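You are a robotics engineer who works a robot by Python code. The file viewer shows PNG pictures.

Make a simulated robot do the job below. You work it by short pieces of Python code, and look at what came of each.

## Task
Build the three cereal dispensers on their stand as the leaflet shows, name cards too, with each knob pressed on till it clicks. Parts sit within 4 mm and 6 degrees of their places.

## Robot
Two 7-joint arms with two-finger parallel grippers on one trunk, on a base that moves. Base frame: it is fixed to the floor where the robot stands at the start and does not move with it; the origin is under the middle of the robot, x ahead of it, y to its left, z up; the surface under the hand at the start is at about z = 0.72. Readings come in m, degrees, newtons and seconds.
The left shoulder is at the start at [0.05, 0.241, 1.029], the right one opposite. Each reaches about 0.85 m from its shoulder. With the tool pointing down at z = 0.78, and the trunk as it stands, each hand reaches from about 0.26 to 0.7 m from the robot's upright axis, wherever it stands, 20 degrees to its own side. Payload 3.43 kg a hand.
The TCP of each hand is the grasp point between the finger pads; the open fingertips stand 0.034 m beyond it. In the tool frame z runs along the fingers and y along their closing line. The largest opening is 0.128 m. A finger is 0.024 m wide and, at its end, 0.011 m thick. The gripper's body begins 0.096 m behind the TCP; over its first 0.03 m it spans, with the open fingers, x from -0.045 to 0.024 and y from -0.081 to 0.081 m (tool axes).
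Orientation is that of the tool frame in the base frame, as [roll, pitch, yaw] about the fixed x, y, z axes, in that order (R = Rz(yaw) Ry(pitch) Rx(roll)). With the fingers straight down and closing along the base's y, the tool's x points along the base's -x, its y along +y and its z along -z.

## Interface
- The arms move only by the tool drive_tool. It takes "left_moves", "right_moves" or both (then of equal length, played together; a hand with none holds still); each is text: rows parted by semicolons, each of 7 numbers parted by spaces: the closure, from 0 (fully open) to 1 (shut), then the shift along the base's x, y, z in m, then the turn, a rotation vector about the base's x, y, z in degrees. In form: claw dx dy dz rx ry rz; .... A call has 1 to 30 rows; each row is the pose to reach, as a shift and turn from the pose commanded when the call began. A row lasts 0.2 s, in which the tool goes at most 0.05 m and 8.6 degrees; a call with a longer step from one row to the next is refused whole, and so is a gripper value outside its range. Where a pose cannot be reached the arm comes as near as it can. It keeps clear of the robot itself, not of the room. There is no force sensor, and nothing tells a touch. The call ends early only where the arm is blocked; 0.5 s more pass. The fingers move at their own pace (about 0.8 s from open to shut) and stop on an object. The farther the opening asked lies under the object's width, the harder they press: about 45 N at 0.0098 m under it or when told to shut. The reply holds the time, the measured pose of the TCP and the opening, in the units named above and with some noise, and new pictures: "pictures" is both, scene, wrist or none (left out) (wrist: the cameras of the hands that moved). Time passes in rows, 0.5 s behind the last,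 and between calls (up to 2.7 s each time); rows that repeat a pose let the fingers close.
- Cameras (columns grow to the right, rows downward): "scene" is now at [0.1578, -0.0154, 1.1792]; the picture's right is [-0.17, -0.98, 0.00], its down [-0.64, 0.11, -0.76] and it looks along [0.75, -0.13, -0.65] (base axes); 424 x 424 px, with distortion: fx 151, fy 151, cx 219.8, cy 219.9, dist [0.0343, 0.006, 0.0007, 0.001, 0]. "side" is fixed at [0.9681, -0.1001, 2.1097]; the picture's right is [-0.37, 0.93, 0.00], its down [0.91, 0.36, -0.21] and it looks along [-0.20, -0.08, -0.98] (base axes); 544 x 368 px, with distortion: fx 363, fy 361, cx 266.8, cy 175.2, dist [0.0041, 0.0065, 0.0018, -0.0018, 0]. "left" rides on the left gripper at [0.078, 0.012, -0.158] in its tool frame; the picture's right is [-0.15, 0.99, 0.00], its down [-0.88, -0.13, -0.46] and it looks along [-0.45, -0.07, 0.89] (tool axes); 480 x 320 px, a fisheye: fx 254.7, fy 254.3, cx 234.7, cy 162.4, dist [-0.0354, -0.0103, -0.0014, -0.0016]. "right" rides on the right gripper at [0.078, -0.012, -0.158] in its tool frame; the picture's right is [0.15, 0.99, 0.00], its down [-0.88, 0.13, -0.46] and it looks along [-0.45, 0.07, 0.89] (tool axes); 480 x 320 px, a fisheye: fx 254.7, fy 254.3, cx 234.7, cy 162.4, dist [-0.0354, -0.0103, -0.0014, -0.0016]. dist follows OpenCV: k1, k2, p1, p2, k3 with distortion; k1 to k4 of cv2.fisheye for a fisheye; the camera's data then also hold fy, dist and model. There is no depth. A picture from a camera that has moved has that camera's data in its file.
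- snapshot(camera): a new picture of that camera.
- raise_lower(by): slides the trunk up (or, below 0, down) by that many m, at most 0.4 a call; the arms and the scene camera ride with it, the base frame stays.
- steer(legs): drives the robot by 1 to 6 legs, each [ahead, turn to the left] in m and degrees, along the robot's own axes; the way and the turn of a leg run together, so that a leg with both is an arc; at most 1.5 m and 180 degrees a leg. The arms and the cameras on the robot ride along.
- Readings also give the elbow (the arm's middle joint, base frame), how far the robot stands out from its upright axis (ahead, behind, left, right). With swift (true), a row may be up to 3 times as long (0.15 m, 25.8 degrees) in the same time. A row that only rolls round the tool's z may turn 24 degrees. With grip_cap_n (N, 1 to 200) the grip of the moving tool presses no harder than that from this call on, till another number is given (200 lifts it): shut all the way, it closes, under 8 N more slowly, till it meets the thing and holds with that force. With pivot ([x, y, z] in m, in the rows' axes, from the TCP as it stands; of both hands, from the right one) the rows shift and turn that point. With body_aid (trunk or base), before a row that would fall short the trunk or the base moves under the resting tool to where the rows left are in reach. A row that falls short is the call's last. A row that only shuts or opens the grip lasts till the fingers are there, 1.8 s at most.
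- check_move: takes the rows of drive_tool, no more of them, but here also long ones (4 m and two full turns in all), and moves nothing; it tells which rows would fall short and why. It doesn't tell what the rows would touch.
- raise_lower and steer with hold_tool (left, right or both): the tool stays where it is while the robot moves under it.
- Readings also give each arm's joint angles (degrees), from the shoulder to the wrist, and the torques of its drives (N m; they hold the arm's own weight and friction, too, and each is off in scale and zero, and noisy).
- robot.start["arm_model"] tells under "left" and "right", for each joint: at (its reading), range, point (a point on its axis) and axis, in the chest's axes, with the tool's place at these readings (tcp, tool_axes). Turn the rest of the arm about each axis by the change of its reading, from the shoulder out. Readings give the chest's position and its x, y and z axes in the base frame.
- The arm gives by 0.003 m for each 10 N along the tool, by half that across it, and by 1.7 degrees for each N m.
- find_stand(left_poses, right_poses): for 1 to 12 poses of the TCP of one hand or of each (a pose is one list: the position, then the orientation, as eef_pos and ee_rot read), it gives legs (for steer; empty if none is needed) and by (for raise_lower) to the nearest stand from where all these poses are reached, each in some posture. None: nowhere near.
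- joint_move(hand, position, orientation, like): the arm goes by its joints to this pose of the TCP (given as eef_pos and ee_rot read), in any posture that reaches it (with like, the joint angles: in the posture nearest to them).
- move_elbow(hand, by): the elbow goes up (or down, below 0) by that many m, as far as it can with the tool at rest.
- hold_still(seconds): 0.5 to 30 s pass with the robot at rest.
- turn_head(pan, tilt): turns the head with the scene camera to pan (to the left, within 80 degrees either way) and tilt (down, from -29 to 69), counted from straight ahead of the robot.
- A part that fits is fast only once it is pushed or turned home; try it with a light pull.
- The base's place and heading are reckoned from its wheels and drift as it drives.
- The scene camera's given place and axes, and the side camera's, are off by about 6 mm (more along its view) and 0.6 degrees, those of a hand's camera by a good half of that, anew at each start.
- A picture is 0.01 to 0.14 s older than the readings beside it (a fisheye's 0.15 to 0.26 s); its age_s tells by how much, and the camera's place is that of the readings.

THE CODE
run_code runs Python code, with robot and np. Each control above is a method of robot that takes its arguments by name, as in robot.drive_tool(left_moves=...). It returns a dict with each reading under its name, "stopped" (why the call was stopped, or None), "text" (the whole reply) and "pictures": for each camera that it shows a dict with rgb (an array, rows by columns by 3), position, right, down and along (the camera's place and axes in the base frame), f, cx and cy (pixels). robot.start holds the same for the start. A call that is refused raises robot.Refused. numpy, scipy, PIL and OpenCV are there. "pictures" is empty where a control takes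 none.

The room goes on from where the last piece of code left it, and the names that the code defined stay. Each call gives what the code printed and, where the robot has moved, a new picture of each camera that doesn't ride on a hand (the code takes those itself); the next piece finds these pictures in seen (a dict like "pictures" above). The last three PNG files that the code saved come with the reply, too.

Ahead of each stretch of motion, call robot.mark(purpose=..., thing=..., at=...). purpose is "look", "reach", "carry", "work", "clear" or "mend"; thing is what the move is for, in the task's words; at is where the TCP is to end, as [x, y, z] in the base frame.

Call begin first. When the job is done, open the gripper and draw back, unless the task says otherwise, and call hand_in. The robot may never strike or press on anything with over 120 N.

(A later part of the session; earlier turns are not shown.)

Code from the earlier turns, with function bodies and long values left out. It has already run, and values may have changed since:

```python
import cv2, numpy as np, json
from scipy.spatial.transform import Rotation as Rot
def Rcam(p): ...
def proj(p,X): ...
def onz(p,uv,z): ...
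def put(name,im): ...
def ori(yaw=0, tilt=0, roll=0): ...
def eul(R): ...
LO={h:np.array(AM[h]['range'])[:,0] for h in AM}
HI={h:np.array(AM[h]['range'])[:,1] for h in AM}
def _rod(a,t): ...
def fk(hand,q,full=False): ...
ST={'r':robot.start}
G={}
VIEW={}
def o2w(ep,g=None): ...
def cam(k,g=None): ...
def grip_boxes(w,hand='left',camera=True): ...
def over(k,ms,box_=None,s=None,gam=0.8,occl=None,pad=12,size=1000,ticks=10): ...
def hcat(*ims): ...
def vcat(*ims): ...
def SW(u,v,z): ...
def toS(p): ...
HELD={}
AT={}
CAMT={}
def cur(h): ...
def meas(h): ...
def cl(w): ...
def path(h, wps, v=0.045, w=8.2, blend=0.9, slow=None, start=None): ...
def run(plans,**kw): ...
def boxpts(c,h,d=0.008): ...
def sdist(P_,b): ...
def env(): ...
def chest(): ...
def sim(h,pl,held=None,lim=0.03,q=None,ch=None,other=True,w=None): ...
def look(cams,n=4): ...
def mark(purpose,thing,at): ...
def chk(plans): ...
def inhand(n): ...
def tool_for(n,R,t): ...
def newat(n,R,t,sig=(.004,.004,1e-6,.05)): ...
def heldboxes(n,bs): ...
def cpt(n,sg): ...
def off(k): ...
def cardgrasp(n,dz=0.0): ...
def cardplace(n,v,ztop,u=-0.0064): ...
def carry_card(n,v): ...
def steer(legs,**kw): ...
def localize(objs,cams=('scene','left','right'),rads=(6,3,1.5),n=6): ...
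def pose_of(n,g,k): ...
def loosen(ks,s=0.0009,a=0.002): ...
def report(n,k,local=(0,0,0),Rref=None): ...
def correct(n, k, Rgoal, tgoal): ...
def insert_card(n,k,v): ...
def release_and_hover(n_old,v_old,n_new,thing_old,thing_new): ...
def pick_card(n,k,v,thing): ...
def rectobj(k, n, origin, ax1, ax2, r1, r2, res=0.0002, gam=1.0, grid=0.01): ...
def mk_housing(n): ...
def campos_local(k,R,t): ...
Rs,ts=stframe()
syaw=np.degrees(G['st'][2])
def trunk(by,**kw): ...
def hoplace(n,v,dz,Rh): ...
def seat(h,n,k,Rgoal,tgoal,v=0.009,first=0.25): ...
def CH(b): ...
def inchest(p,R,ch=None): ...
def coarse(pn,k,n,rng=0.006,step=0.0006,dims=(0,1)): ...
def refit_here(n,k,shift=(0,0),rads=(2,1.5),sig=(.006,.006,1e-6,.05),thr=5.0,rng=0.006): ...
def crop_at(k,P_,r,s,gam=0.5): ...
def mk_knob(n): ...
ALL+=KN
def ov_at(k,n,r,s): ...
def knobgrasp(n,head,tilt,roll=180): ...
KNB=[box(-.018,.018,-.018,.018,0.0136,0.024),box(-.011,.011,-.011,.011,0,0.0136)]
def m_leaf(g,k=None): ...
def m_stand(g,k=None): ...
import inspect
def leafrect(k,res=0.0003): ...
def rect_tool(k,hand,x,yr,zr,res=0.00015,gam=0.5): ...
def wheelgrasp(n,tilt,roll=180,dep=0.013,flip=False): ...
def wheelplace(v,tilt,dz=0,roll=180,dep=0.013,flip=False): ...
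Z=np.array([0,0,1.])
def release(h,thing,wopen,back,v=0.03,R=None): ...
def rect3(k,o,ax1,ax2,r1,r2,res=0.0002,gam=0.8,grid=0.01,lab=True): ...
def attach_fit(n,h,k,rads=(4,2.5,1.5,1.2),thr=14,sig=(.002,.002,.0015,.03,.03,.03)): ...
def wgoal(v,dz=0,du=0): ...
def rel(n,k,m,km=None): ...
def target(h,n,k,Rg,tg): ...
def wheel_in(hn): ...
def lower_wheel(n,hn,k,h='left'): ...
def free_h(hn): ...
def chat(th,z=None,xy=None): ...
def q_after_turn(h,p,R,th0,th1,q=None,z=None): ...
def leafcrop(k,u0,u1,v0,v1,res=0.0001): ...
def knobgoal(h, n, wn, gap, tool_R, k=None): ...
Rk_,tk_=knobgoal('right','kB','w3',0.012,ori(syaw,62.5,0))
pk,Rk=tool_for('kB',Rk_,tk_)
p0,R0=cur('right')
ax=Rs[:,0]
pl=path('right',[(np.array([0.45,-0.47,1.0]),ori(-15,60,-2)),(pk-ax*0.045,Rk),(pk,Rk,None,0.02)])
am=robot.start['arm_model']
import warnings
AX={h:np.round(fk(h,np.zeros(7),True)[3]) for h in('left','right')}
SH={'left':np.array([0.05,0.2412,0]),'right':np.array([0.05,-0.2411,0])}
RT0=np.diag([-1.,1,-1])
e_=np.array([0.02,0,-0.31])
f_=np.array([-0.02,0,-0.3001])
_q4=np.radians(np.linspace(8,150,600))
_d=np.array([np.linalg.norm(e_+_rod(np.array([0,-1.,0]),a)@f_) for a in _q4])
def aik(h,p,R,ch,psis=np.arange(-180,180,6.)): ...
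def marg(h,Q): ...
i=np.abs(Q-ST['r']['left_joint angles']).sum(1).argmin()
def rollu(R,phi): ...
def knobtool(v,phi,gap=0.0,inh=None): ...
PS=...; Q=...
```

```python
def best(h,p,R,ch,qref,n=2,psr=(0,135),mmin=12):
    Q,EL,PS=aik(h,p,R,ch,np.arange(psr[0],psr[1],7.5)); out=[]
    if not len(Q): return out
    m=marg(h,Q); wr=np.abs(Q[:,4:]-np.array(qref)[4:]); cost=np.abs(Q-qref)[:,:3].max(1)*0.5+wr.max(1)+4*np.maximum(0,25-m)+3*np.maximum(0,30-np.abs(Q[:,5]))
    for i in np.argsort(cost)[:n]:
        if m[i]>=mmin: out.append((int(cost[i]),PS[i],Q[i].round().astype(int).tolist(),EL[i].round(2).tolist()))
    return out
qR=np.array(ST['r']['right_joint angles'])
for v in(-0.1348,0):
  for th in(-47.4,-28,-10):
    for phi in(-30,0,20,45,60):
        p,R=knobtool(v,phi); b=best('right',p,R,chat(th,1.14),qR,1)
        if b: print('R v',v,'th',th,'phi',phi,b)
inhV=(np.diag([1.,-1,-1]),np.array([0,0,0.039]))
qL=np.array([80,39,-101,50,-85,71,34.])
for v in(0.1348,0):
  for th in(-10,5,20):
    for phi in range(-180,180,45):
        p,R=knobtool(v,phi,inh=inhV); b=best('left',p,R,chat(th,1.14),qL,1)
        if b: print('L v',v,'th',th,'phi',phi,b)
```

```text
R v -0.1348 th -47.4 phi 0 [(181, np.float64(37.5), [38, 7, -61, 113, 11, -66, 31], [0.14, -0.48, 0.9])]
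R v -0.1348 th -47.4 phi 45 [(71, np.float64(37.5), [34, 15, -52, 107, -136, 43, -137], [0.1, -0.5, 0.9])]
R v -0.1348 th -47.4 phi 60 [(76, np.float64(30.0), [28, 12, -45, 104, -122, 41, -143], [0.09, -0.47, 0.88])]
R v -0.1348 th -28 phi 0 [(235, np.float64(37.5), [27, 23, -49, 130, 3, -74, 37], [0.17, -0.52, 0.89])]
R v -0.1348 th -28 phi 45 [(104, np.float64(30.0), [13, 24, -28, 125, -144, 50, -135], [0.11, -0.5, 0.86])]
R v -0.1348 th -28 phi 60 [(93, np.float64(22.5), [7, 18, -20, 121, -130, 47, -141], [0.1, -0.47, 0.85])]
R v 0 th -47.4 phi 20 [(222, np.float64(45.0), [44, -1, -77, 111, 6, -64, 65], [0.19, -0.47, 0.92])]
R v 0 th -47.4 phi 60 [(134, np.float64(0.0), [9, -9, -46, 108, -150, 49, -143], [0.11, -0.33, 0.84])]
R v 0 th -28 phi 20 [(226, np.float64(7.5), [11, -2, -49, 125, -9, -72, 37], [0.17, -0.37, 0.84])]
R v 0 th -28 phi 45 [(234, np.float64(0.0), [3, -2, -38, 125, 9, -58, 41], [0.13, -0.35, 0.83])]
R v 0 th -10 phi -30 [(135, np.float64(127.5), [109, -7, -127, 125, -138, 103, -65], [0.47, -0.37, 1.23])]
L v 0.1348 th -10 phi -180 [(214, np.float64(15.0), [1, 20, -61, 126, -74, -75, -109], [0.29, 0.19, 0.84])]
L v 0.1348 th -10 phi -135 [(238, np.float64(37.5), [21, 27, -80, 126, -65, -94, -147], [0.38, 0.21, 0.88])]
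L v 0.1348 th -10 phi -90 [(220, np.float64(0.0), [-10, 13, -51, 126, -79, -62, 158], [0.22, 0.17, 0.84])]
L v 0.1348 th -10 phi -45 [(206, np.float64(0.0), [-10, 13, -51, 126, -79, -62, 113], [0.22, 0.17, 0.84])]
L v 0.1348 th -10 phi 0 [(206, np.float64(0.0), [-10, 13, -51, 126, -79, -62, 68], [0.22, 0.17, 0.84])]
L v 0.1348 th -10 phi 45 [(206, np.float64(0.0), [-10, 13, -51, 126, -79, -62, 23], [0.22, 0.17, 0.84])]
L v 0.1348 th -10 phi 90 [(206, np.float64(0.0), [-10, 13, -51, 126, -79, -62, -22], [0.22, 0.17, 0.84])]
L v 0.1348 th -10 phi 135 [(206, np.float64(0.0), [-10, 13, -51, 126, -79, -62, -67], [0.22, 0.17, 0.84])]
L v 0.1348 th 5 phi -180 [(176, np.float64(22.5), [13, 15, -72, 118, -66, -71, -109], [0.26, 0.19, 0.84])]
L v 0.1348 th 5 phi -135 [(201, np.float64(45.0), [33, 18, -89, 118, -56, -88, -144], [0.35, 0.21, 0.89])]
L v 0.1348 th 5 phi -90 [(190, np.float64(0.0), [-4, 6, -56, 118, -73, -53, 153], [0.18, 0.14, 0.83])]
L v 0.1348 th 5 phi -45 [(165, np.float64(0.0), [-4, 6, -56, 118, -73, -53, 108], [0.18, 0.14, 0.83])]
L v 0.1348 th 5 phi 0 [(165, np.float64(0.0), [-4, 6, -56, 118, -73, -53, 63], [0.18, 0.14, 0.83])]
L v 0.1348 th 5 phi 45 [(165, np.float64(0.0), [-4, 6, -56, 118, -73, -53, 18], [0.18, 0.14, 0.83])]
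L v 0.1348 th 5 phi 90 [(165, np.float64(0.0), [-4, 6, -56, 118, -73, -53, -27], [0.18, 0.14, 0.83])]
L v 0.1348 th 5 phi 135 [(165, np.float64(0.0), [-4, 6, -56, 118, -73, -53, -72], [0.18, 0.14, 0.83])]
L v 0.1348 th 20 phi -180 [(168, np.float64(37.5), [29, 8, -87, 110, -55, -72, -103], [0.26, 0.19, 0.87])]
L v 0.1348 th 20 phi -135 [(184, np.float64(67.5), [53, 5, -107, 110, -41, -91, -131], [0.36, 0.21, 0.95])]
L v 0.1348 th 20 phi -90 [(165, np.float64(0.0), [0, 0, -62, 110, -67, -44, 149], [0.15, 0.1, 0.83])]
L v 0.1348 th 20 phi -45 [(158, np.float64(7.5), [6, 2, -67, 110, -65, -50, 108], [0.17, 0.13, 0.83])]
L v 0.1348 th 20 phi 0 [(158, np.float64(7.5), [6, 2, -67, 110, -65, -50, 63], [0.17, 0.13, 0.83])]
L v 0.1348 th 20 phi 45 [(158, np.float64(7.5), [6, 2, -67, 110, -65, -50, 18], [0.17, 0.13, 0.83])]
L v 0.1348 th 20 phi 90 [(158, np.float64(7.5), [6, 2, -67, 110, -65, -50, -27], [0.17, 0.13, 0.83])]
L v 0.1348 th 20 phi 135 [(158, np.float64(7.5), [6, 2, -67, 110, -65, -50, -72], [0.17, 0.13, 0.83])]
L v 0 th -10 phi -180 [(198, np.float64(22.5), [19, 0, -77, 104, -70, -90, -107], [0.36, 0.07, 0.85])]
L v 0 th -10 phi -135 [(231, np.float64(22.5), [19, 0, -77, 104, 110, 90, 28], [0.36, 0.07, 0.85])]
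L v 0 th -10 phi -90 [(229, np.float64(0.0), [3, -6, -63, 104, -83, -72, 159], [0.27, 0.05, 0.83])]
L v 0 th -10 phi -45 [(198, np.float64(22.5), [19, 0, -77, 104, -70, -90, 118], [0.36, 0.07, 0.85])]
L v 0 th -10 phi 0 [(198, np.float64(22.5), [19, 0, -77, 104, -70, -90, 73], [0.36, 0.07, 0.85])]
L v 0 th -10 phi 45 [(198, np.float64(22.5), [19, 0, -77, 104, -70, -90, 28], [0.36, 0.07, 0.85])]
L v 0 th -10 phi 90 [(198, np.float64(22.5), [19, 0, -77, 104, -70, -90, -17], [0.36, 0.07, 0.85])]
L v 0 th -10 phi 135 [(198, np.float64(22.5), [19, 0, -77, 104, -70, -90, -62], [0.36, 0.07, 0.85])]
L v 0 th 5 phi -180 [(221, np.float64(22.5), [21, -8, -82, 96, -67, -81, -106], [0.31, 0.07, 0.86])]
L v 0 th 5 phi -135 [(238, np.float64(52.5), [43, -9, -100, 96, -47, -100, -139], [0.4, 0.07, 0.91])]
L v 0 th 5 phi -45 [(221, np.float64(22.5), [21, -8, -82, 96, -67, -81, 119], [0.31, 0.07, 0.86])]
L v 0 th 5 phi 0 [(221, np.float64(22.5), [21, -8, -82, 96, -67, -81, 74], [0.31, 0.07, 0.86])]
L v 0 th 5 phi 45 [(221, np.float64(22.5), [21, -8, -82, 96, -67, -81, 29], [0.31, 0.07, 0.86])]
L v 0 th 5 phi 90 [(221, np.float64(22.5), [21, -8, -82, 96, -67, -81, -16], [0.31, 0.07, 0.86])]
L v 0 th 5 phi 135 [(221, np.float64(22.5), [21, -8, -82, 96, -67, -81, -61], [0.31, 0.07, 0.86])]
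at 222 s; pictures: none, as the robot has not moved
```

```python
for phi in(0,15,25,35,45,60,90):
    o=[]
    for w in(0.038,0.048):
        p,R=knobtool(-0.1348,phi,gap=-0.0185); P_=np.concatenate([boxpts(c,hh,0.003) for c,hh in grip_boxes(w)[:4]])@R.T+p
        e=env(); o.append([round(1000*min(sdist(P_,b).min() for b in e[n]),1) for n in('stand','cP','hB')])
    print('phi',phi,o)
def scan(h,p,R,ch,sel,psr=(10,135)):
    Q,EL,PS=aik(h,p,R,ch,np.arange(psr[0],psr[1],5.))
    if not len(Q): return None
    ok=np.array([sel(q) for q in Q]); 
    if not ok.any(): return None
    Q,EL,PS=Q[ok],EL[ok],PS[ok]; m=np.minimum(marg(h,Q),np.abs(Q[:,5])); return Q,EL,PS,m
for (x,y,th) in[(0.1615,-0.126,-47.4),(0.035,-0.137,5),(0.015,-0.12,-2),(0.03,-0.07,-15),(-0.02,-0.14,5)]:
  for zc in(1.14,1.05,0.97):
    for v in(-0.1348,0):
      s=''
      for phi in(0,20):
        p,R=knobtool(v,phi); r=scan('right',p,R,chat(th,zc,(x,y)),lambda q:q[5]>0 and q[4]<0)
        if r:
            i=r[3].argmax(); j=np.abs(r[2]-95).argmin(); s+=' | phi %d m %.0f psi %.0f %s (psi %.0f: j5 %.0f)'%(phi,r[3][i],r[2][i],r[0][i].round().astype(int).tolist(),r[2][j],r[0][j][4])
      print((x,y,th,zc),v,s)
```

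```text
phi 0 [[np.float64(22.6), np.float64(32.9), np.float64(7.9)], [np.float64(22.6), np.float64(32.9), np.float64(7.8)]]
phi 15 [[np.float64(15.4), np.float64(26.2), np.float64(7.9)], [np.float64(14.1), np.float64(25.1), np.float64(7.8)]]
phi 25 [[np.float64(11.3), np.float64(22.3), np.float64(7.9)], [np.float64(9.2), np.float64(20.4), np.float64(7.8)]]
phi 35 [[np.float64(8.1), np.float64(18.7), np.float64(7.9)], [np.float64(5.2), np.float64(16.1), np.float64(7.8)]]
phi 45 [[np.float64(5.8), np.float64(15.6), np.float64(7.9)], [np.float64(2.3), np.float64(12.3), np.float64(7.9)]]
phi 60 [[np.float64(4.1), np.float64(12.0), np.float64(7.9)], [np.float64(-0.2), np.float64(7.8), np.float64(7.9)]]
phi 90 [[np.float64(3.8), np.float64(3.7), np.float64(7.9)], [np.float64(2.6), np.float64(-1.3), np.float64(7.9)]]
(0.1615, -0.126, -47.4, 1.14) -0.1348  | phi 20 m 9 psi 45 [42, 14, -62, 111, -155, 54, -134] (psi 85: j5 -162)
(0.1615, -0.126, -47.4, 1.14) 0  | phi 0 m 6 psi 120 [104, -17, -117, 109, -158, 65, -64] (psi 100: j5 -163)
(0.1615, -0.126, -47.4, 1.05) -0.1348  | phi 0 m 15 psi 100 [98, 14, -99, 116, -149, 56, -98] (psi 95: j5 -150) | phi 20 m 19 psi 70 [71, 19, -75, 115, -145, 54, -113] (psi 95: j5 -147)
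(0.1615, -0.126, -47.4, 1.05) 0  | phi 0 m 14 psi 100 [97, -9, -96, 112, -150, 72, -88] (psi 95: j5 -152) | phi 20 m 11 psi 110 [105, -3, -103, 114, -153, 55, -62] (psi 95: j5 -154)
(0.1615, -0.126, -47.4, 0.97) -0.1348  | phi 0 m 29 psi 100 [105, 15, -90, 115, -134, 57, -106] (psi 95: j5 -135) | phi 20 m 30 psi 70 [79, 16, -67, 114, -133, 61, -115] (psi 95: j5 -130)
(0.1615, -0.126, -47.4, 0.97) 0  | phi 0 m 16 psi 110 [112, -7, -90, 111, -134, 68, -89] (psi 95: j5 -140) | phi 20 m 23 psi 105 [108, 0, -90, 113, -138, 57, -76] (psi 95: j5 -139)
(0.035, -0.137, 5, 1.14) -0.1348 
(0.035, -0.137, 5, 1.14) 0  | phi 0 m 10 psi 130 [114, 20, -137, 123, -153, 78, -47] (psi 100: j5 -164)
(0.035, -0.137, 5, 1.05) -0.1348  | phi 0 m 8 psi 85 [75, 67, -77, 136, -155, 78, -101] (psi 95: j5 -153) | phi 20 m 8 psi 45 [19, 45, -9, 136, -155, 78, -123] (psi 95: j5 -155)
(0.035, -0.137, 5, 1.05) 0  | phi 0 m 17 psi 110 [110, 34, -113, 127, -146, 85, -71] (psi 95: j5 -152) | phi 20 m 12 psi 125 [126, 35, -133, 131, -152, 67, -40] (psi 95: j5 -156)
(0.035, -0.137, 5, 0.97) -0.1348  | phi 0 m 10 psi 50 [49, 46, -25, 134, -152, 101, -132] (psi 95: j5 -136) | phi 20 m 10 psi 25 [36, 29, -1, 134, -152, 100, -137] (psi 95: j5 -135)
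(0.035, -0.137, 5, 0.97) 0  | phi 0 m 19 psi 95 [103, 38, -90, 125, -139, 94, -89] (psi 95: j5 -139) | phi 20 m 15 psi 75 [80, 43, -65, 129, -148, 91, -87] (psi 95: j5 -141)
(0.015, -0.12, -2, 1.14) -0.1348  | phi 20 m 1 psi 40 [16, 35, -18, 121, -163, 60, -132] (psi 60: j5 -164)
(0.015, -0.12, -2, 1.14) 0  | phi 0 m 10 psi 130 [112, 16, -134, 114, -154, 70, -52] (psi 100: j5 -163)
(0.015, -0.12, -2, 1.05) -0.1348  | phi 0 m 13 psi 110 [118, 53, -125, 125, -151, 61, -83] (psi 95: j5 -152) | phi 20 m 14 psi 75 [58, 62, -56, 125, -150, 60, -101] (psi 95: j5 -152)
(0.015, -0.12, -2, 1.05) 0  | phi 0 m 22 psi 125 [120, 23, -125, 118, -142, 69, -65] (psi 95: j5 -152) | phi 20 m 12 psi 125 [122, 29, -130, 121, -152, 59, -44] (psi 95: j5 -155)
(0.015, -0.12, -2, 0.97) -0.1348  | phi 0 m 20 psi 75 [79, 54, -63, 124, -142, 81, -117] (psi 95: j5 -137) | phi 20 m 20 psi 50 [50, 45, -26, 124, -142, 81, -122] (psi 95: j5 -135)
(0.015, -0.12, -2, 0.97) 0  | phi 0 m 28 psi 105 [112, 31, -100, 116, -136, 80, -87] (psi 95: j5 -140) | phi 20 m 24 psi 100 [108, 40, -98, 120, -140, 69, -74] (psi 95: j5 -141)
(0.03, -0.07, -15, 1.14) -0.1348  | phi 20 m 11 psi 45 [30, 34, -32, 110, -153, 53, -136] (psi 90: j5 -163)
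(0.03, -0.07, -15, 1.14) 0  | phi 0 m 6 psi 130 [110, 11, -132, 109, -158, 60, -56] (psi 100: j5 -164)
(0.03, -0.07, -15, 1.05) -0.1348  | phi 0 m 15 psi 95 [95, 48, -98, 115, -149, 56, -103] (psi 95: j5 -149) | phi 20 m 21 psi 70 [61, 49, -58, 114, -143, 53, -114] (psi 95: j5 -146)
(0.03, -0.07, -15, 1.05) 0  | phi 0 m 20 psi 130 [122, 15, -126, 112, -144, 57, -66] (psi 95: j5 -152) | phi 20 m 11 psi 105 [103, 31, -107, 114, -153, 55, -68] (psi 95: j5 -153)
(0.03, -0.07, -15, 0.97) -0.1348  | phi 0 m 30 psi 100 [111, 47, -102, 114, -134, 56, -107] (psi 95: j5 -134) | phi 20 m 31 psi 70 [74, 49, -58, 113, -132, 60, -117] (psi 95: j5 -129)
(0.03, -0.07, -15, 0.97) 0  | phi 0 m 32 psi 120 [123, 22, -113, 111, -132, 61, -84] (psi 95: j5 -140) | phi 20 m 27 psi 115 [120, 29, -112, 113, -137, 50, -69] (psi 95: j5 -139)
(-0.02, -0.14, 5, 1.14) -0.1348 
(-0.02, -0.14, 5, 1.14) 0  | phi 0 m 11 psi 130 [112, 21, -136, 112, -152, 70, -52] (psi 100: j5 -162)
(-0.02, -0.14, 5, 1.05) -0.1348  | phi 0 m 13 psi 110 [121, 57, -128, 124, -151, 62, -82] (psi 95: j5 -152) | phi 20 m 13 psi 75 [53, 65, -51, 124, -151, 61, -99] (psi 95: j5 -153)
(-0.02, -0.14, 5, 1.05) 0  | phi 0 m 21 psi 120 [117, 29, -123, 115, -143, 72, -69] (psi 95: j5 -152) | phi 20 m 13 psi 125 [123, 33, -133, 119, -151, 59, -45] (psi 95: j5 -155)
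(-0.02, -0.14, 5, 0.97) -0.1348  | phi 0 m 22 psi 80 [85, 60, -70, 122, -141, 79, -112] (psi 95: j5 -137) | phi 20 m 21 psi 55 [50, 53, -27, 123, -143, 79, -117] (psi 95: j5 -136)
(-0.02, -0.14, 5, 0.97) 0  | phi 0 m 30 psi 115 [122, 33, -114, 114, -132, 74, -81] (psi 95: j5 -140) | phi 20 m 26 psi 115 [125, 39, -119, 118, -137, 62, -63] (psi 95: j5 -141)
at 222 s; pictures: none, as the robot has not moved
```

```python
def chest_of(k):
    v=VIEW[k]; R,t=o2w(v['ep']); return R@np.array(v['r']['chest position'])+t,R@np.array(v['r']['chest axes']).T
res=[]
for k,v in VIEW.items():
    if v['cam'] not in('left','right'): continue
    q=cam(k); c,Rc=chest_of(k); t=c+Rc@np.array([0.12,0,-0.4]); d=t-q['position']; uv=proj(q,t[None])[0]
    if d@q['along']>0.05 and 10<uv[0]<470 and 10<uv[1]<230: res.append((k,(Rc.T@(q['position']-c)).round(2).tolist(),round(c[2],3)))
print(res)
def sideview(k,y=0.0):
    c,Rc=chest_of(k); return rect3(k,[c[0],c[1],0]+Rc[:,1]*y,Rc[:,0],Z,(-0.15,0.40),(0.2,1.2),0.001,grid=0.05)
ks_=[r[0] for r in res]
put('a.png',hcat(*[sideview(k) for k in ['L42','L43']]))
print([(k,round(VIEW[k]['r']['chest position'][2],3),VIEW[k]['r'].get('stands out'),VIEW[k]['r'].get('robot x, y, heading')) for k in VIEW if k[0]=='D'])
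put('b.png',hcat(*[cv2.resize(VIEW[k]['p']['rgb'][:200,180:480],None,fx=2.6,fy=2.6,interpolation=cv2.INTER_CUBIC) for k in('D0','D41')]))
```

```text
[('R5', [0.39, 0.03, -0.01], np.float64(1.03)), ('R13', [0.14, -0.48, -0.04], np.float64(1.028)), ('R15', [0.14, -0.49, 0.05], np.float64(1.034)), ('R31', [0.47, -0.3, 0.04], np.float64(1.129)), ('R32', [0.47, -0.3, 0.0], np.float64(1.129)), ('L42', [0.3, 0.05, -0.16], np.float64(1.14)), ('L43', [0.3, 0.05, -0.21], np.float64(1.14)), ('L44', [0.63, 0.14, 0.04], np.float64(1.14)), ('L45', [0.63, 0.14, -0.04], np.float64(1.14))]
[('D0', 1.028, [0.476, 0.28, 0.399, 0.513], [-0.0021, 0.0002, 0.2]), ('D1', 1.029, [0.476, 0.28, 0.399, 0.513], [0.0761, -0.3415, 16.0]), ('D2', 1.03, [0.627, 0.28, 0.584, 0.63], [0.0761, -0.3415, 16.0]), ('D3', 1.03, [0.63, 0.28, 0.584, 0.63], [0.0761, -0.3415, 16.0]), ('D4', 1.03, [0.63, 0.28, 0.584, 0.63], [0.0761, -0.3415, 16.0]), ('D5', 1.03, [0.562, 0.28, 0.584, 0.411], [0.0761, -0.3415, 16.0]), ('D6', 1.028, [0.563, 0.28, 0.584, 0.411], [0.0761, -0.3415, 16.0]), ('D7', 1.028, [0.562, 0.28, 0.584, 0.408], [0.0761, -0.3415, 16.0]), ('D8', 1.028, [0.562, 0.28, 0.584, 0.408], [0.0761, -0.3415, 16.0]), ('D9', 1.028, [0.562, 0.28, 0.584, 0.304], [0.0761, -0.3415, 16.0]), ('D25', 1.039, [0.658, 0.28, 0.503, 0.529], [0.082, -0.3466, 32.5]), ('D27', 1.133, [0.659, 0.28, 0.517, 0.456], [0.082, -0.3466, 32.5]), ('D30', 1.132, [0.564, 0.28, 0.531, 0.768], [0.1324, -0.512, 46.0]), ('D31', 1.129, [0.525, 0.28, 0.531, 0.592], [0.1324, -0.512, 46.0]), ('D35', 1.065, [0.555, 0.28, 0.532, 0.589], [0.1324, -0.512, 46.0]), ('D39', 1.139, [0.555, 0.28, 0.455, 0.588], [0.1649, -0.1243, -11.5]), ('D41', 1.139, [0.555, 0.28, 0.452, 0.588], [0.1649, -0.1243, -11.5])]
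at 222 s; pictures: a.png, b.png
```

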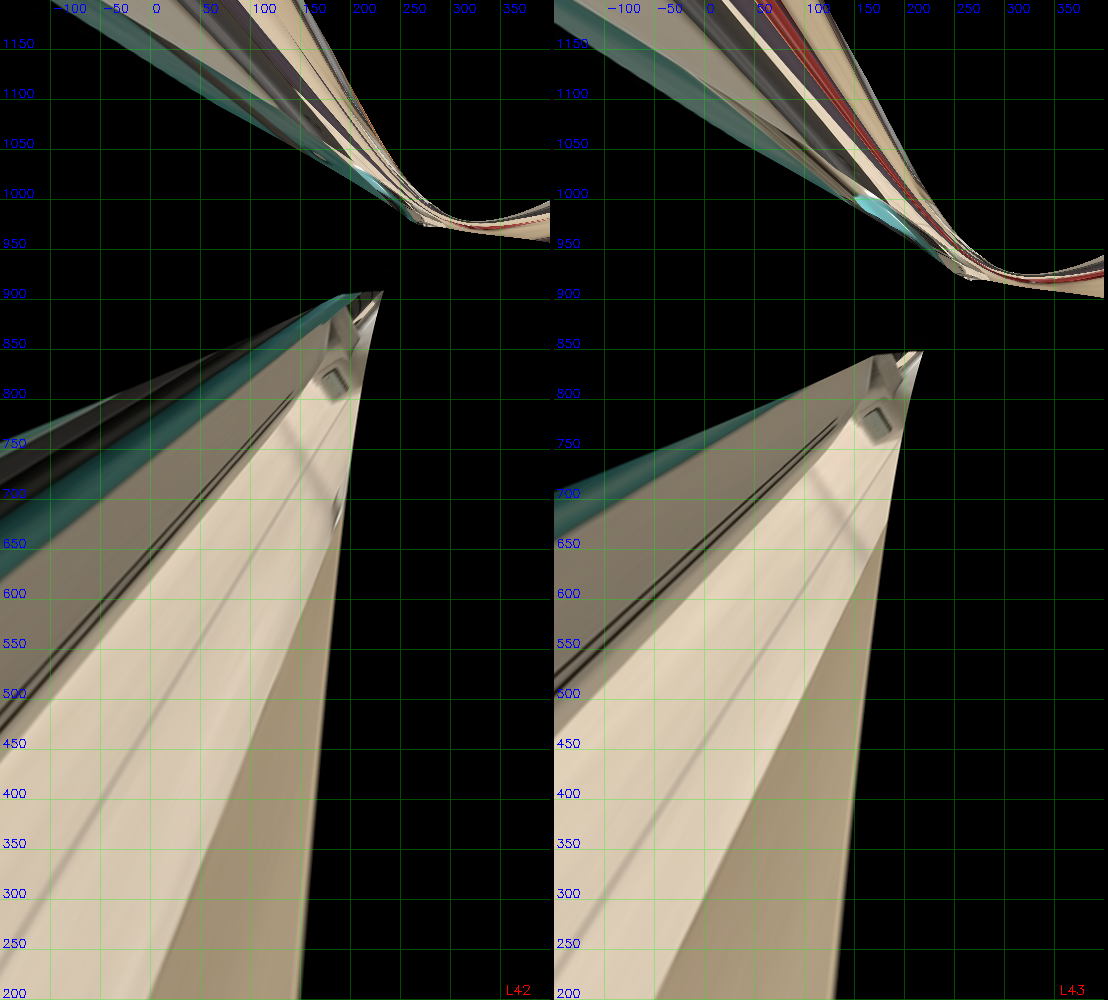

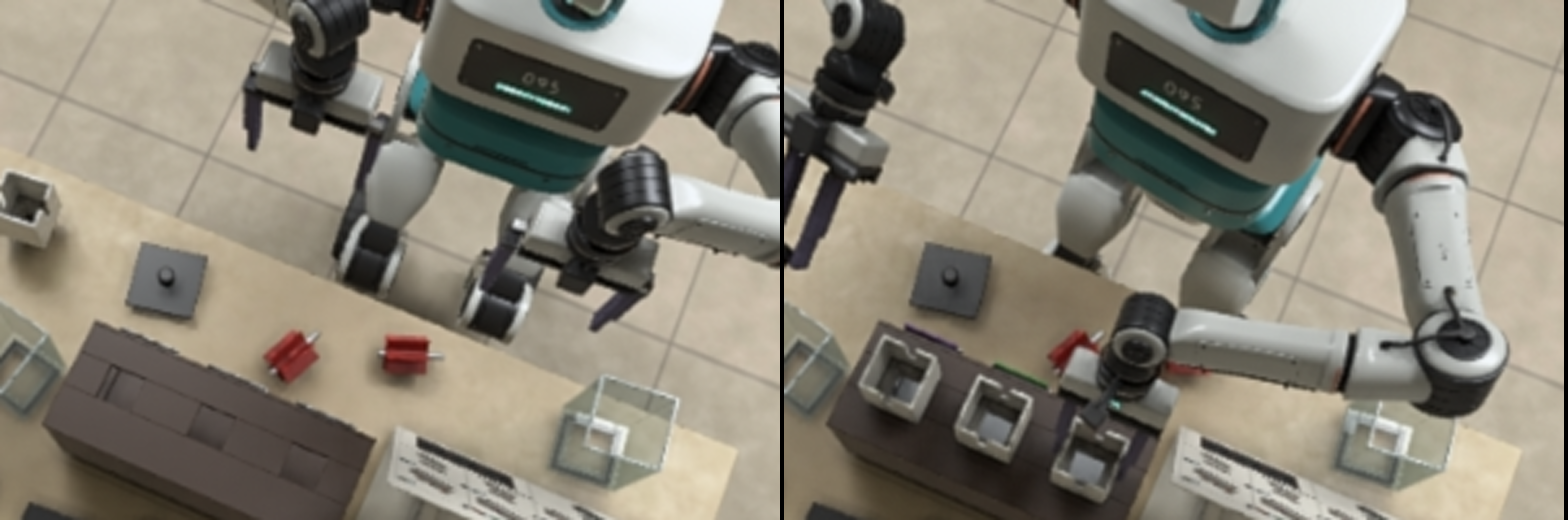

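```python
kD=look(['side'],6)[0]
def cchest(k):
    c,Rc=chest_of(k); return c,Rc
ims=[]
for k in('D0','D41',kD):
    c,Rc=chest_of(k); P_=c+Rc@np.array([0.1,0.05,-0.28]); im=crop_at(k,P_,60,5,0.7)
    uv0=proj(cam(k),P_[None])[0].astype(int)-60
    ims.append(im)
put('a.png',hcat(*ims))
put('b.png',hcat(crop_at('L44',chest_of('L44')[0]+chest_of('L44')[1]@np.array([0.1,0,-0.3]),90,4,0.7),crop_at('R31',chest_of('R31')[0]+chest_of('R31')[1]@np.array([0.1,0,-0.3]),90,4,0.7),crop_at('R13',chest_of('R13')[0]+chest_of('R13')[1]@np.array([0.1,0,-0.3]),90,4,0.7)))
c,Rc=chest_of('R13'); put('c.png',hcat(*[rect3(k,chest_of(k)[0]+chest_of(k)[1][:,1]*(-0.1),chest_of(k)[1][:,0],Z,(-0.1,0.35),(-0.8,0.05),0.001,grid=0.05) for k in('R13','R15')]))
```

```text
['D55']
at 222 s; pictures: a.png, c.png
```

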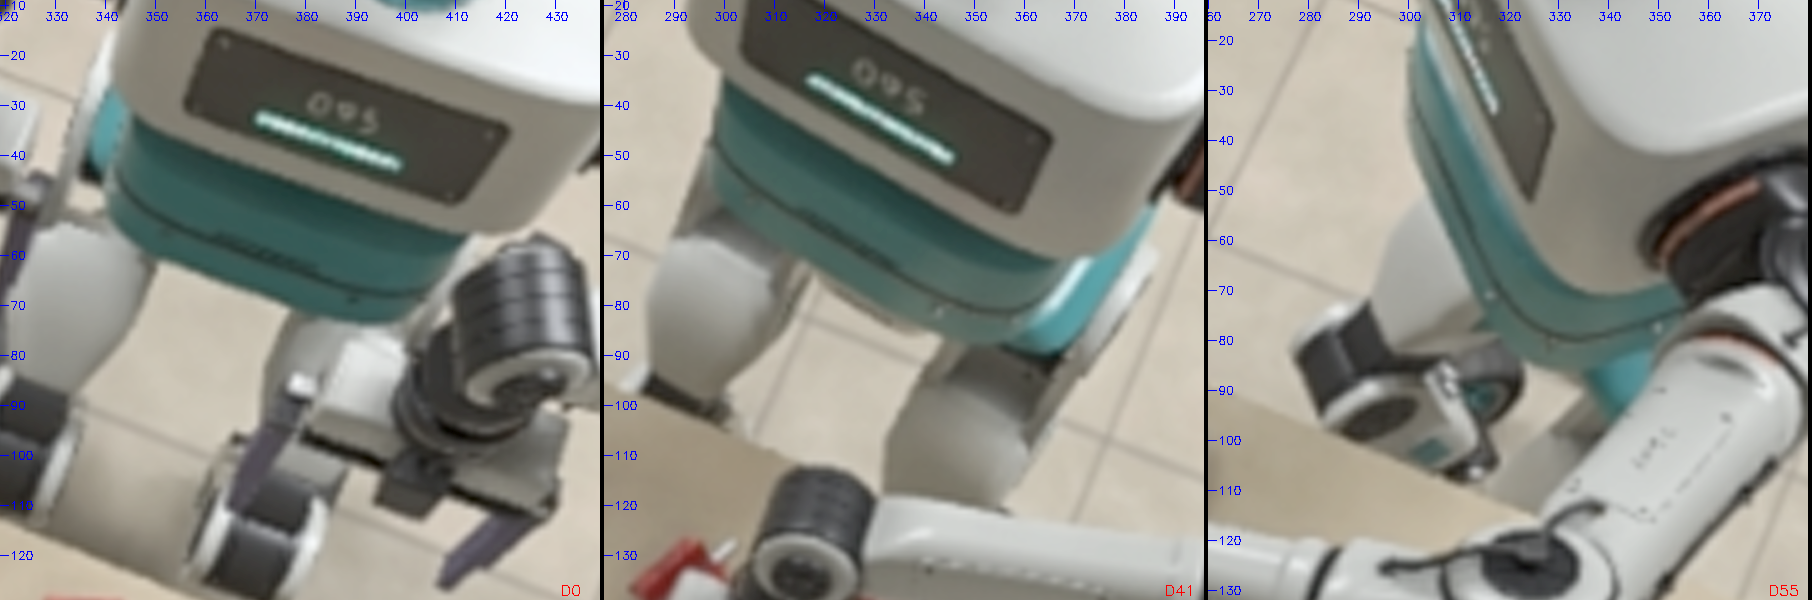

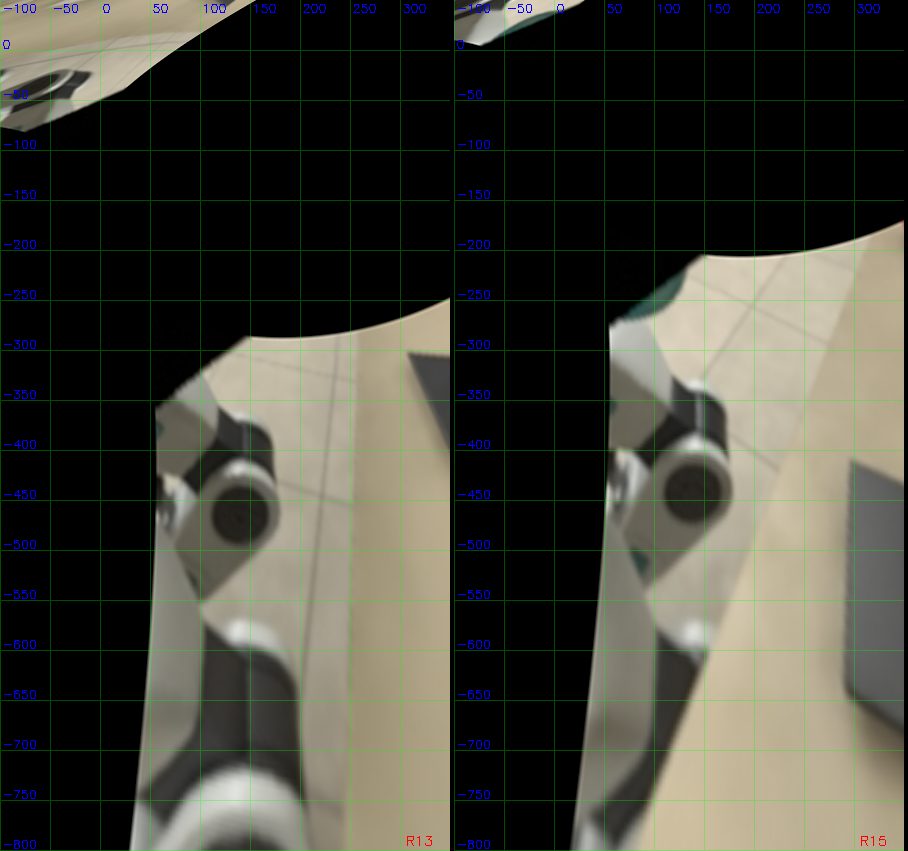

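```python
from scipy.optimize import least_squares
def tri_chest(obs):
    f=lambda x:np.concatenate([proj(cam(k),(chest_of(k)[0]+chest_of(k)[1]@x)[None])[0]-uv for k,uv in obs])
    r=least_squares(f,[0.1,0.08,-0.25]); return r.x,r.fun
x,res=tri_chest([('D0',(389.3,68.8)),('D41',(342.8,81.0)),('D55',(316.2,70.8))]); print(x,res.round(1))
x2,res=tri_chest([('D0',(408.8,48.3)),('D41',(357,58.5))]); print('panel',x2,res.round(1))
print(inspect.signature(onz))
def ray(k,uv):
    q=cam(k); f=lambda d:proj(q,(q['position']+q['along']+d[0]*q['right']+d[1]*q['down'])[None])[0]-uv
    d=least_squares(f,[0,0]).x; d=q['along']+d[0]*q['right']+d[1]*q['down']; return q['position'],d/np.linalg.norm(d)
def atz(k,uv,z):
    o,d=ray(k,np.array(uv,float)); return o+d*(z-o[2])/d[2]
c,Rc=chest_of('D55')
for uv in[(318,79),(322,83.5),(328,86),(335,86)]:
    print(uv,[(atz('D55',uv,c[2]+dz)-c).round(3).tolist() for dz in(x[2]-0.03,)])
print('table edge',atz('D55',(280,99),0.721)-c,atz('D55',(320,116),0.721)-c)
```

```text
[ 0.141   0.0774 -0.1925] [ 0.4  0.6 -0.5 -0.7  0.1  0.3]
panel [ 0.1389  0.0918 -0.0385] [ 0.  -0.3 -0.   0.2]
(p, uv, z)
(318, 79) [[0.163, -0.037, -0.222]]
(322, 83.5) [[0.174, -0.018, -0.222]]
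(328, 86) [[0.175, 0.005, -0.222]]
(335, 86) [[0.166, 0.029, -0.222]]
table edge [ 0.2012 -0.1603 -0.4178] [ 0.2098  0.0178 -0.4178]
at 222 s; pictures: none, as the robot has not moved
```

```python
inhT=inhand('kB')
for (x,y,th) in[(0.015,-0.12,-2),(0.03,-0.07,-15)]:
  for zc in(0.98,1.14):
    for nm,inh in(('vert',inhV),('tilt',inhT)):
      for phi in((0,180) if nm=='vert' else (0,-20)):
        p,R=knobtool(0.1348,phi,inh=inh); ch=chat(th,zc,(x,y)); Q,EL,PS=aik('left',p,R,ch,np.arange(15,140,30.))
        print((x,y,th,zc),nm,phi)
        for q,el,ps in zip(Q,EL,PS):
            if marg('left',q)>14: print('       psi',ps,q.round().astype(int).tolist(),el.round(2))
```

```text
(0.015, -0.12, -2, 0.98) vert 0
       psi 15.0 [27, -3, -39, 116, -39, -66, 37] [0.23 0.09 0.71]
       psi 45.0 [46, 14, -58, 116, -30, -81, 59] [0.3  0.17 0.78]
       psi 75.0 [71, 22, -82, 116, -16, -91, 82] [0.35 0.21 0.88]
       psi 105.0 [97, 20, -109, 116, 0, -95, 108] [0.37 0.2  1.01]
       psi 135.0 [119, 7, -131, 116, 17, -91, 133] [0.35 0.13 1.12]
       psi 15.0 [27, -3, -39, 116, 141, 66, -143] [0.23 0.09 0.71]
       psi 45.0 [46, 14, -58, 116, 150, 81, -121] [0.3  0.17 0.78]
(0.015, -0.12, -2, 0.98) vert 180
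       psi 15.0 [27, -3, -39, 116, -39, -66, -143] [0.23 0.09 0.71]
       psi 45.0 [46, 14, -58, 116, -30, -81, -121] [0.3  0.17 0.78]
       psi 75.0 [71, 22, -82, 116, -16, -91, -98] [0.35 0.21 0.88]
       psi 105.0 [97, 20, -109, 116, 0, -95, -72] [0.37 0.2  1.01]
       psi 135.0 [119, 7, -131, 116, 17, -91, -47] [0.35 0.13 1.12]
       psi 15.0 [27, -3, -39, 116, 141, 66, 37] [0.23 0.09 0.71]
       psi 45.0 [46, 14, -58, 116, 150, 81, 59] [0.3  0.17 0.78]
(0.015, -0.12, -2, 0.98) tilt 0
       psi 75.0 [83, 20, -71, 111, 26, -98, 74] [0.37 0.2  0.95]
       psi 105.0 [109, 22, -99, 111, 43, -83, 95] [0.36 0.21 1.07]
       psi 135.0 [133, 13, -124, 111, 55, -64, 112] [0.31 0.17 1.18]
       psi 105.0 [109, 22, -99, 111, -137, 83, -85] [0.36 0.21 1.07]
       psi 135.0 [133, 13, -124, 111, -125, 64, -68] [0.31 0.17 1.18]
(0.015, -0.12, -2, 0.98) tilt -20
       psi 15.0 [44, -6, -28, 116, -6, -96, 41] [0.3  0.07 0.77]
       psi 45.0 [59, 14, -45, 116, 12, -95, 67] [0.34 0.17 0.83]
       psi 75.0 [81, 28, -71, 116, 28, -86, 91] [0.36 0.24 0.94]
       psi 105.0 [110, 30, -101, 116, 39, -71, 113] [0.34 0.25 1.07]
       psi 135.0 [135, 19, -128, 116, 45, -54, 134] [0.3  0.2  1.18]
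       psi 105.0 [110, 30, -101, 116, -141, 71, -67] [0.34 0.25 1.07]
       psi 135.0 [135, 19, -128, 116, -135, 54, -46] [0.3  0.2  1.18]
(0.015, -0.12, -2, 1.14) vert 0
       psi 15.0 [14, 4, -44, 102, -60, -49, 65] [0.16 0.13 0.84]
       psi 45.0 [33, 17, -67, 102, -49, -68, 81] [0.25 0.19 0.89]
       psi 75.0 [57, 21, -95, 102, -35, -84, 99] [0.32 0.2  0.98]
       psi 105.0 [80, 14, -121, 102, -16, -95, 120] [0.37 0.17 1.07]
       psi 15.0 [14, 4, -44, 102, 120, 49, -115] [0.16 0.13 0.84]
       psi 45.0 [33, 17, -67, 102, 131, 68, -99] [0.25 0.19 0.89]
       psi 75.0 [57, 21, -95, 102, 145, 84, -81] [0.32 0.2  0.98]
(0.015, -0.12, -2, 1.14) vert 180
       psi 15.0 [14, 4, -44, 102, -60, -49, -115] [0.16 0.13 0.84]
       psi 45.0 [33, 17, -67, 102, -49, -68, -99] [0.25 0.19 0.89]
       psi 75.0 [57, 21, -95, 102, -35, -84, -81] [0.32 0.2  0.98]
       psi 105.0 [80, 14, -121, 102, -16, -95, -60] [0.37 0.17 1.07]
       psi 15.0 [14, 4, -44, 102, 120, 49, 65] [0.16 0.13 0.84]
       psi 45.0 [33, 17, -67, 102, 131, 68, 81] [0.25 0.19 0.89]
       psi 75.0 [57, 21, -95, 102, 145, 84, 99] [0.32 0.2  0.98]
(0.015, -0.12, -2, 1.14) tilt 0
       psi 15.0 [25, -1, -38, 109, -23, -80, 36] [0.22 0.09 0.87]
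       psi 45.0 [43, 15, -59, 109, -9, -87, 60] [0.29 0.17 0.93]
       psi 75.0 [67, 22, -85, 109, 7, -87, 85] [0.35 0.21 1.03]
       psi 105.0 [93, 19, -112, 109, 22, -81, 109] [0.38 0.19 1.15]
(0.015, -0.12, -2, 1.14) tilt -20
       psi 15.0 [22, 3, -34, 113, -12, -71, 49] [0.21 0.12 0.86]
       psi 45.0 [39, 21, -55, 113, -4, -75, 75] [0.27 0.21 0.92]
       psi 75.0 [65, 30, -83, 113, 5, -74, 101] [0.33 0.25 1.02]
       psi 105.0 [92, 26, -113, 113, 14, -70, 127] [0.36 0.23 1.14]
(0.03, -0.07, -15, 0.98) vert 0
       psi 15.0 [24, 0, -38, 122, -49, -75, 38] [0.27 0.1  0.7 ]
       psi 45.0 [43, 18, -57, 122, -37, -93, 58] [0.37 0.17 0.77]
       psi 15.0 [24, 0, -38, 122, 131, 75, -142] [0.27 0.1  0.7 ]
       psi 45.0 [43, 18, -57, 122, 143, 93, -122] [0.37 0.17 0.77]
(0.03, -0.07, -15, 0.98) vert 180
       psi 15.0 [24, 0, -38, 122, -49, -75, -142] [0.27 0.1  0.7 ]
       psi 45.0 [43, 18, -57, 122, -37, -93, -122] [0.37 0.17 0.77]
       psi 15.0 [24, 0, -38, 122, 131, 75, 38] [0.27 0.1  0.7 ]
       psi 45.0 [43, 18, -57, 122, 143, 93, 58] [0.37 0.17 0.77]
(0.03, -0.07, -15, 0.98) tilt 0
       psi 105.0 [110, 28, -99, 119, 45, -96, 102] [0.43 0.2  1.08]
       psi 135.0 [136, 18, -126, 119, 59, -75, 118] [0.37 0.17 1.19]
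       psi 105.0 [110, 28, -99, 119, -135, 96, -78] [0.43 0.2  1.08]
       psi 135.0 [136, 18, -126, 119, -121, 75, -62] [0.37 0.17 1.19]
(0.03, -0.07, -15, 0.98) tilt -20
       psi 75.0 [80, 34, -69, 125, 26, -100, 97] [0.44 0.23 0.94]
       psi 105.0 [112, 36, -102, 125, 40, -85, 120] [0.42 0.25 1.07]
       psi 135.0 [139, 24, -131, 125, 49, -66, 140] [0.36 0.21 1.19]
       psi 105.0 [112, 36, -102, 125, -140, 85, -60] [0.42 0.25 1.07]
       psi 135.0 [139, 24, -131, 125, -131, 66, -40] [0.36 0.21 1.19]
(0.03, -0.07, -15, 1.14) vert 0
       psi 15.0 [10, 8, -42, 108, -66, -61, 68] [0.21 0.16 0.84]
       psi 45.0 [30, 22, -66, 108, -52, -82, 81] [0.31 0.21 0.89]
       psi 75.0 [55, 26, -95, 108, -35, -99, 99] [0.4  0.2  0.97]
       psi 15.0 [10, 8, -42, 108, 114, 61, -112] [0.21 0.16 0.84]
       psi 45.0 [30, 22, -66, 108, 128, 82, -99] [0.31 0.21 0.89]
       psi 75.0 [55, 26, -95, 108, 145, 99, -81] [0.4  0.2  0.97]
(0.03, -0.07, -15, 1.14) vert 180
       psi 15.0 [10, 8, -42, 108, -66, -61, -112] [0.21 0.16 0.84]
       psi 45.0 [30, 22, -66, 108, -52, -82, -99] [0.31 0.21 0.89]
       psi 75.0 [55, 26, -95, 108, -35, -99, -81] [0.4  0.2  0.97]
       psi 15.0 [10, 8, -42, 108, 114, 61, 68] [0.21 0.16 0.84]
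       psi 45.0 [30, 22, -66, 108, 128, 82, 81] [0.31 0.21 0.89]
       psi 75.0 [55, 26, -95, 108, 145, 99, 99] [0.4  0.2  0.97]
(0.03, -0.07, -15, 1.14) tilt 0
       psi 15.0 [21, 2, -37, 116, -31, -88, 41] [0.26 0.12 0.86]
       psi 45.0 [40, 20, -57, 116, -14, -98, 65] [0.36 0.18 0.92]
       psi 75.0 [66, 28, -84, 116, 5, -100, 91] [0.42 0.21 1.03]
       psi 105.0 [93, 24, -113, 116, 24, -93, 116] [0.45 0.18 1.15]
       psi 15.0 [21, 2, -37, 116, 149, 88, -139] [0.26 0.12 0.86]
(0.03, -0.07, -15, 1.14) tilt -20
       psi 15.0 [17, 7, -32, 122, -21, -79, 55] [0.25 0.15 0.85]
       psi 45.0 [35, 26, -52, 122, -11, -86, 81] [0.34 0.22 0.91]
       psi 75.0 [62, 36, -82, 122, 2, -88, 107] [0.41 0.25 1.02]
       psi 105.0 [93, 32, -115, 122, 15, -84, 133] [0.44 0.22 1.15]
at 222 s; pictures: none, as the robot has not moved
```

```python
Rg_,tg_=wheel_in('hB')
p0,R0=cur('left'); pu=p0+Z*0.05
print(np.degrees(G[AT.get('kC','kC')][3]))
for hd,tl in((-112,27.5),(-112,20),(-157,27.5)):
    pk,Rk=knobgrasp('kC',hd,tl)
    pl=path('left',[(np.array([0.80,-0.32,1.02]),ori(-50,8,180),cl(0.05)),(pk+np.array([0.02,0.02,0.15]),ori(hd+8,tl-4,180),cl(0.056)),(pk-Rk[:,2]*0.05,Rk),(pk,Rk)],start=(pu,R0))
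    print(hd,tl,pk.round(4)); q=sim('left',pl,w=0.056,lim=0.05)
pk,Rk=knobgrasp('kC',-112,27.5)
pl=path('left',[(pu,R0),(np.array([0.80,-0.32,1.02]),ori(-50,8,180),cl(0.05)),(pk+np.array([0.02,0.02,0.15]),ori(-104,24,180),cl(0.056)),(pk-Rk[:,2]*0.05,Rk),(pk,Rk)])
chk({'left':pl})
```

```text
23.119761251335497
-112 27.5 [ 0.8503 -0.2609  0.7615]
left n 19 ikerr 0.0000@0 margin 28 j6@4 qend [71, 54, -92, 52, -59, 62, -79] el [0.68, 0.03, 1.07] | finger-table 5@18, finger-kC 10@18, arm-leaf 16@18, body-stand 16@18, finger-hB 24@0, arm-hC 28@18, finger-stand 30@18, arm-w1 46@18, finger-hA 47@3
   max step [6, 4, 4, 4, 3, 7, 13] min [71, 32, -122, 52, -78, 62, -79] max [120, 62, -92, 81, -59, 87, 85]
-112 20 [ 0.8491 -0.2639  0.7619]
left n 19 ikerr 0.0000@0 margin 28 j6@4 qend [74, 52, -94, 54, -68, 63, -70] el [0.68, 0.01, 1.08] | finger-table 5@18, finger-kC 10@18, body-stand 11@18, finger-hB 24@0, arm-leaf 26@18, finger-stand 29@18, arm-hC 35@18, finger-hA 47@3, arm-w1 48@18
   max step [6, 3, 4, 3, 3, 7, 12] min [74, 32, -122, 54, -78, 63, -70] max [120, 59, -94, 81, -64, 87, 85]
-157 27.5 [ 0.8565 -0.2669  0.7615]
left n 25 ikerr 0.0330@22 margin 0 j4@19 qend [73, 26, -89, 2, -64, 94, -136] el [0.65, -0.12, 1.06] | finger-table 5@24, finger-kC 10@24, arm-hC 22@24, finger-hB 24@0, arm-hA 35@24, finger-lB 40@24, arm-w1 40@24, finger-stand 42@24, finger-hA 46@3
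   max step [4, 11, 4, 23, 3, 7, 18] min [73, 26, -122, 2, -77, 78, -136] max [120, 54, -89, 81, -64, 102, 85]
check: every row is in reach
at 222 s; pictures: scene, side
```

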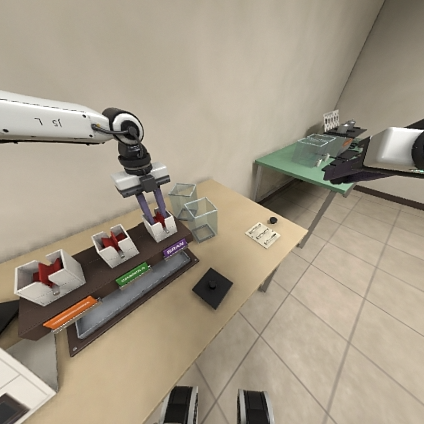

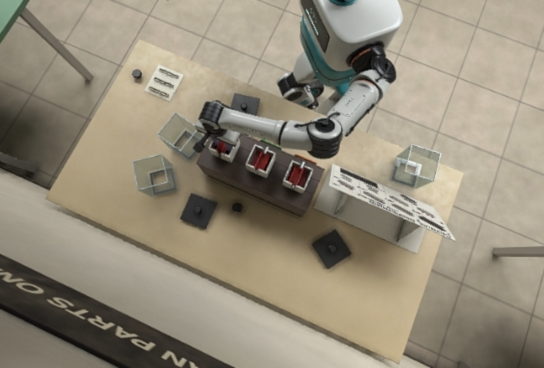

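```python
def tool_of_view(k):
    hand=VIEW[k]['cam']; q=cam(k); Rm=Rot.from_rotvec(G['c_'+hand][3:]).as_matrix(); Rc0,pc0=CAMT[hand]
    Rct=Rm@Rc0; pct=pc0+Rc0.T@G['c_'+hand][:3]; R=Rcam(q).T@Rct; return q['position']-R@pct,R
p,R=tool_of_view('L51')
a=rect3('L51',p-R[:,2]*0.096,R[:,1],R[:,0],(-.1,.1),(-.03,.06),0.0002,gam=0.6)
b=rect3('L51',p+R[:,0]*0.024,R[:,1],R[:,2],(-.1,.1),(-.15,-.06),0.0002,gam=0.6)
put('a.png',vcat(a,b))
Rk_,tk_=pose_of('kC',G,None)
put('b.png',hcat(*[rect3(k,tk_+Z*0.024,[1,0,0],[0,1,0],(-.03,.03),(-.03,.03),0.00013,gam=0.5) for k in('L50','L49','L53')]))
```

```text
at 222 s; pictures: a.png, b.png
```

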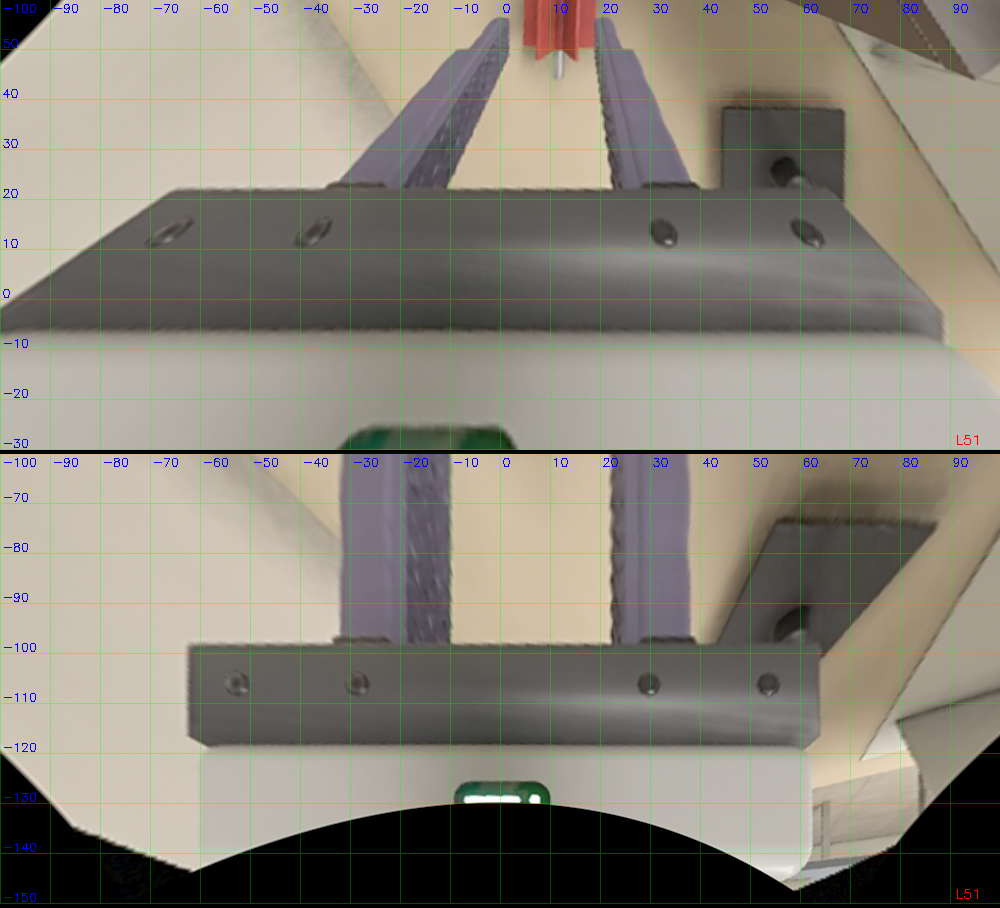

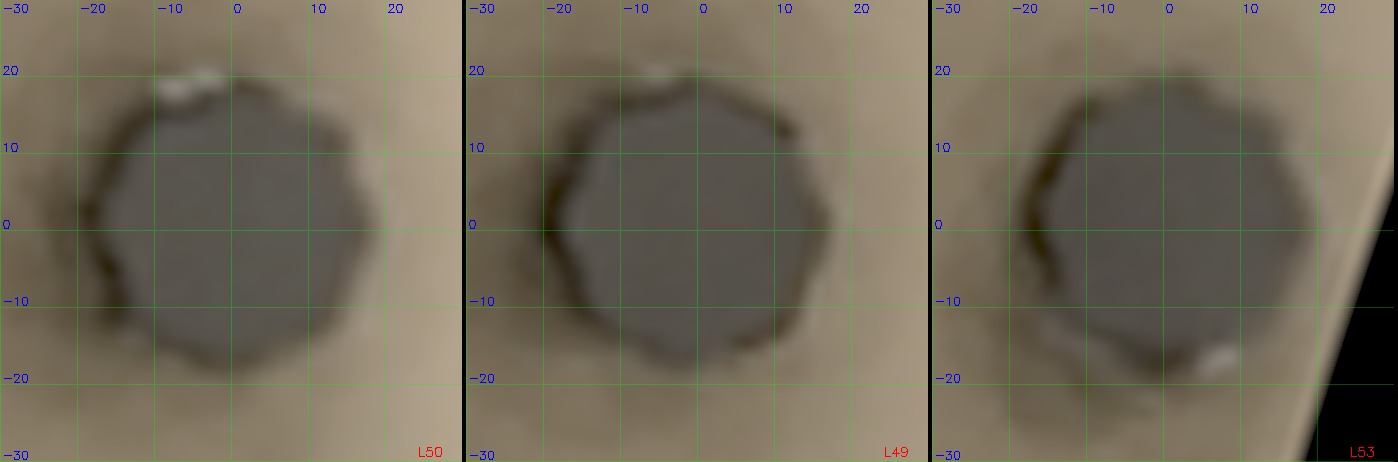

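```python
Rg_,tg_=wheel_in('hB'); newat('w3',Rg_,tg_,sig=(.002,.001,.001,.02))
release('left','paddle wheel',cl(0.039),Z*0.05,v=0.022)
pk,Rk=knobgrasp('kC',-114,27.5)
pl=path('left',[(np.array([0.80,-0.32,1.02]),ori(-50,8,180),cl(0.05)),(pk+np.array([0.02,0.02,0.16]),ori(-104,24,180),cl(0.056)),(pk-Rk[:,2]*0.06,Rk)]); pl.append(pl[-1])
sim('left',pl,lim=0.05)
mark('reach','knob',pk); run({'left':pl})
ks=look(['left','scene','side'],4); loosen(ks[:2]); kL,kS,kD=ks
refit_here('kC',kL,thr=8)
put('a.png',hcat(over(kL,['kC','stand'],box_=(0,0,480,320),s=2.2,occl=ALL),ov_at(kL,'kC',30,10)))
put('b.png',cv2.resize(VIEW[kS]['p']['rgb'][120:424,0:304],None,fx=3.5,fy=3.5,interpolation=cv2.INTER_CUBIC))
```

```text
left rows 5 at [ 0.6819 -0.3738  1.0153] err mm [-0.3 -1.   0.5] deg [-0.   0.1  0. ] w 0.0386 q [121, 32, -119, 78, -62, 84, 84] el [0.65, -0.07, 1.27] t 224.3
["left joints allow a turn about the tool's z of: [260.0, -100.0]"]
left n 19 ikerr 0.0000@0 margin 28 j6@4 qend [77, 59, -91, 55, -60, 69, -80] el [0.68, 0.05, 1.1] | finger-hB 24@0, finger-w3 36@0, body-stand 41@17, finger-stand 41@17, finger-kC 43@17, arm-leaf 44@18, finger-hA 50@3
   max step [6, 4, 2, 4, 3, 3, 13] min [77, 32, -119, 55, -78, 68, -80] max [121, 63, -91, 79, -60, 87, 84]
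left rows 19 at [ 0.8621 -0.2381  0.8146] err mm [ 0.2 -2.3 -0.1] deg [-0.1 -0.   0. ] w 0.0562 q [85, 58, -107, 54, -50, 65, -83] el [0.69, 0.04, 1.12] t 228.4
["left joints allow a turn about the tool's z of: [90.0, -260.0]"]
['L56', 'S56', 'D56']
coarse [ 0.0006 -0.0024]
at37_kC [ 0.8466 -0.2736  0.      0.3952] sd [0.0003 0.0004 0.     0.0405]
L56/kC:21,0.27
at 228 s; pictures: scene, side, a.png, b.png
```

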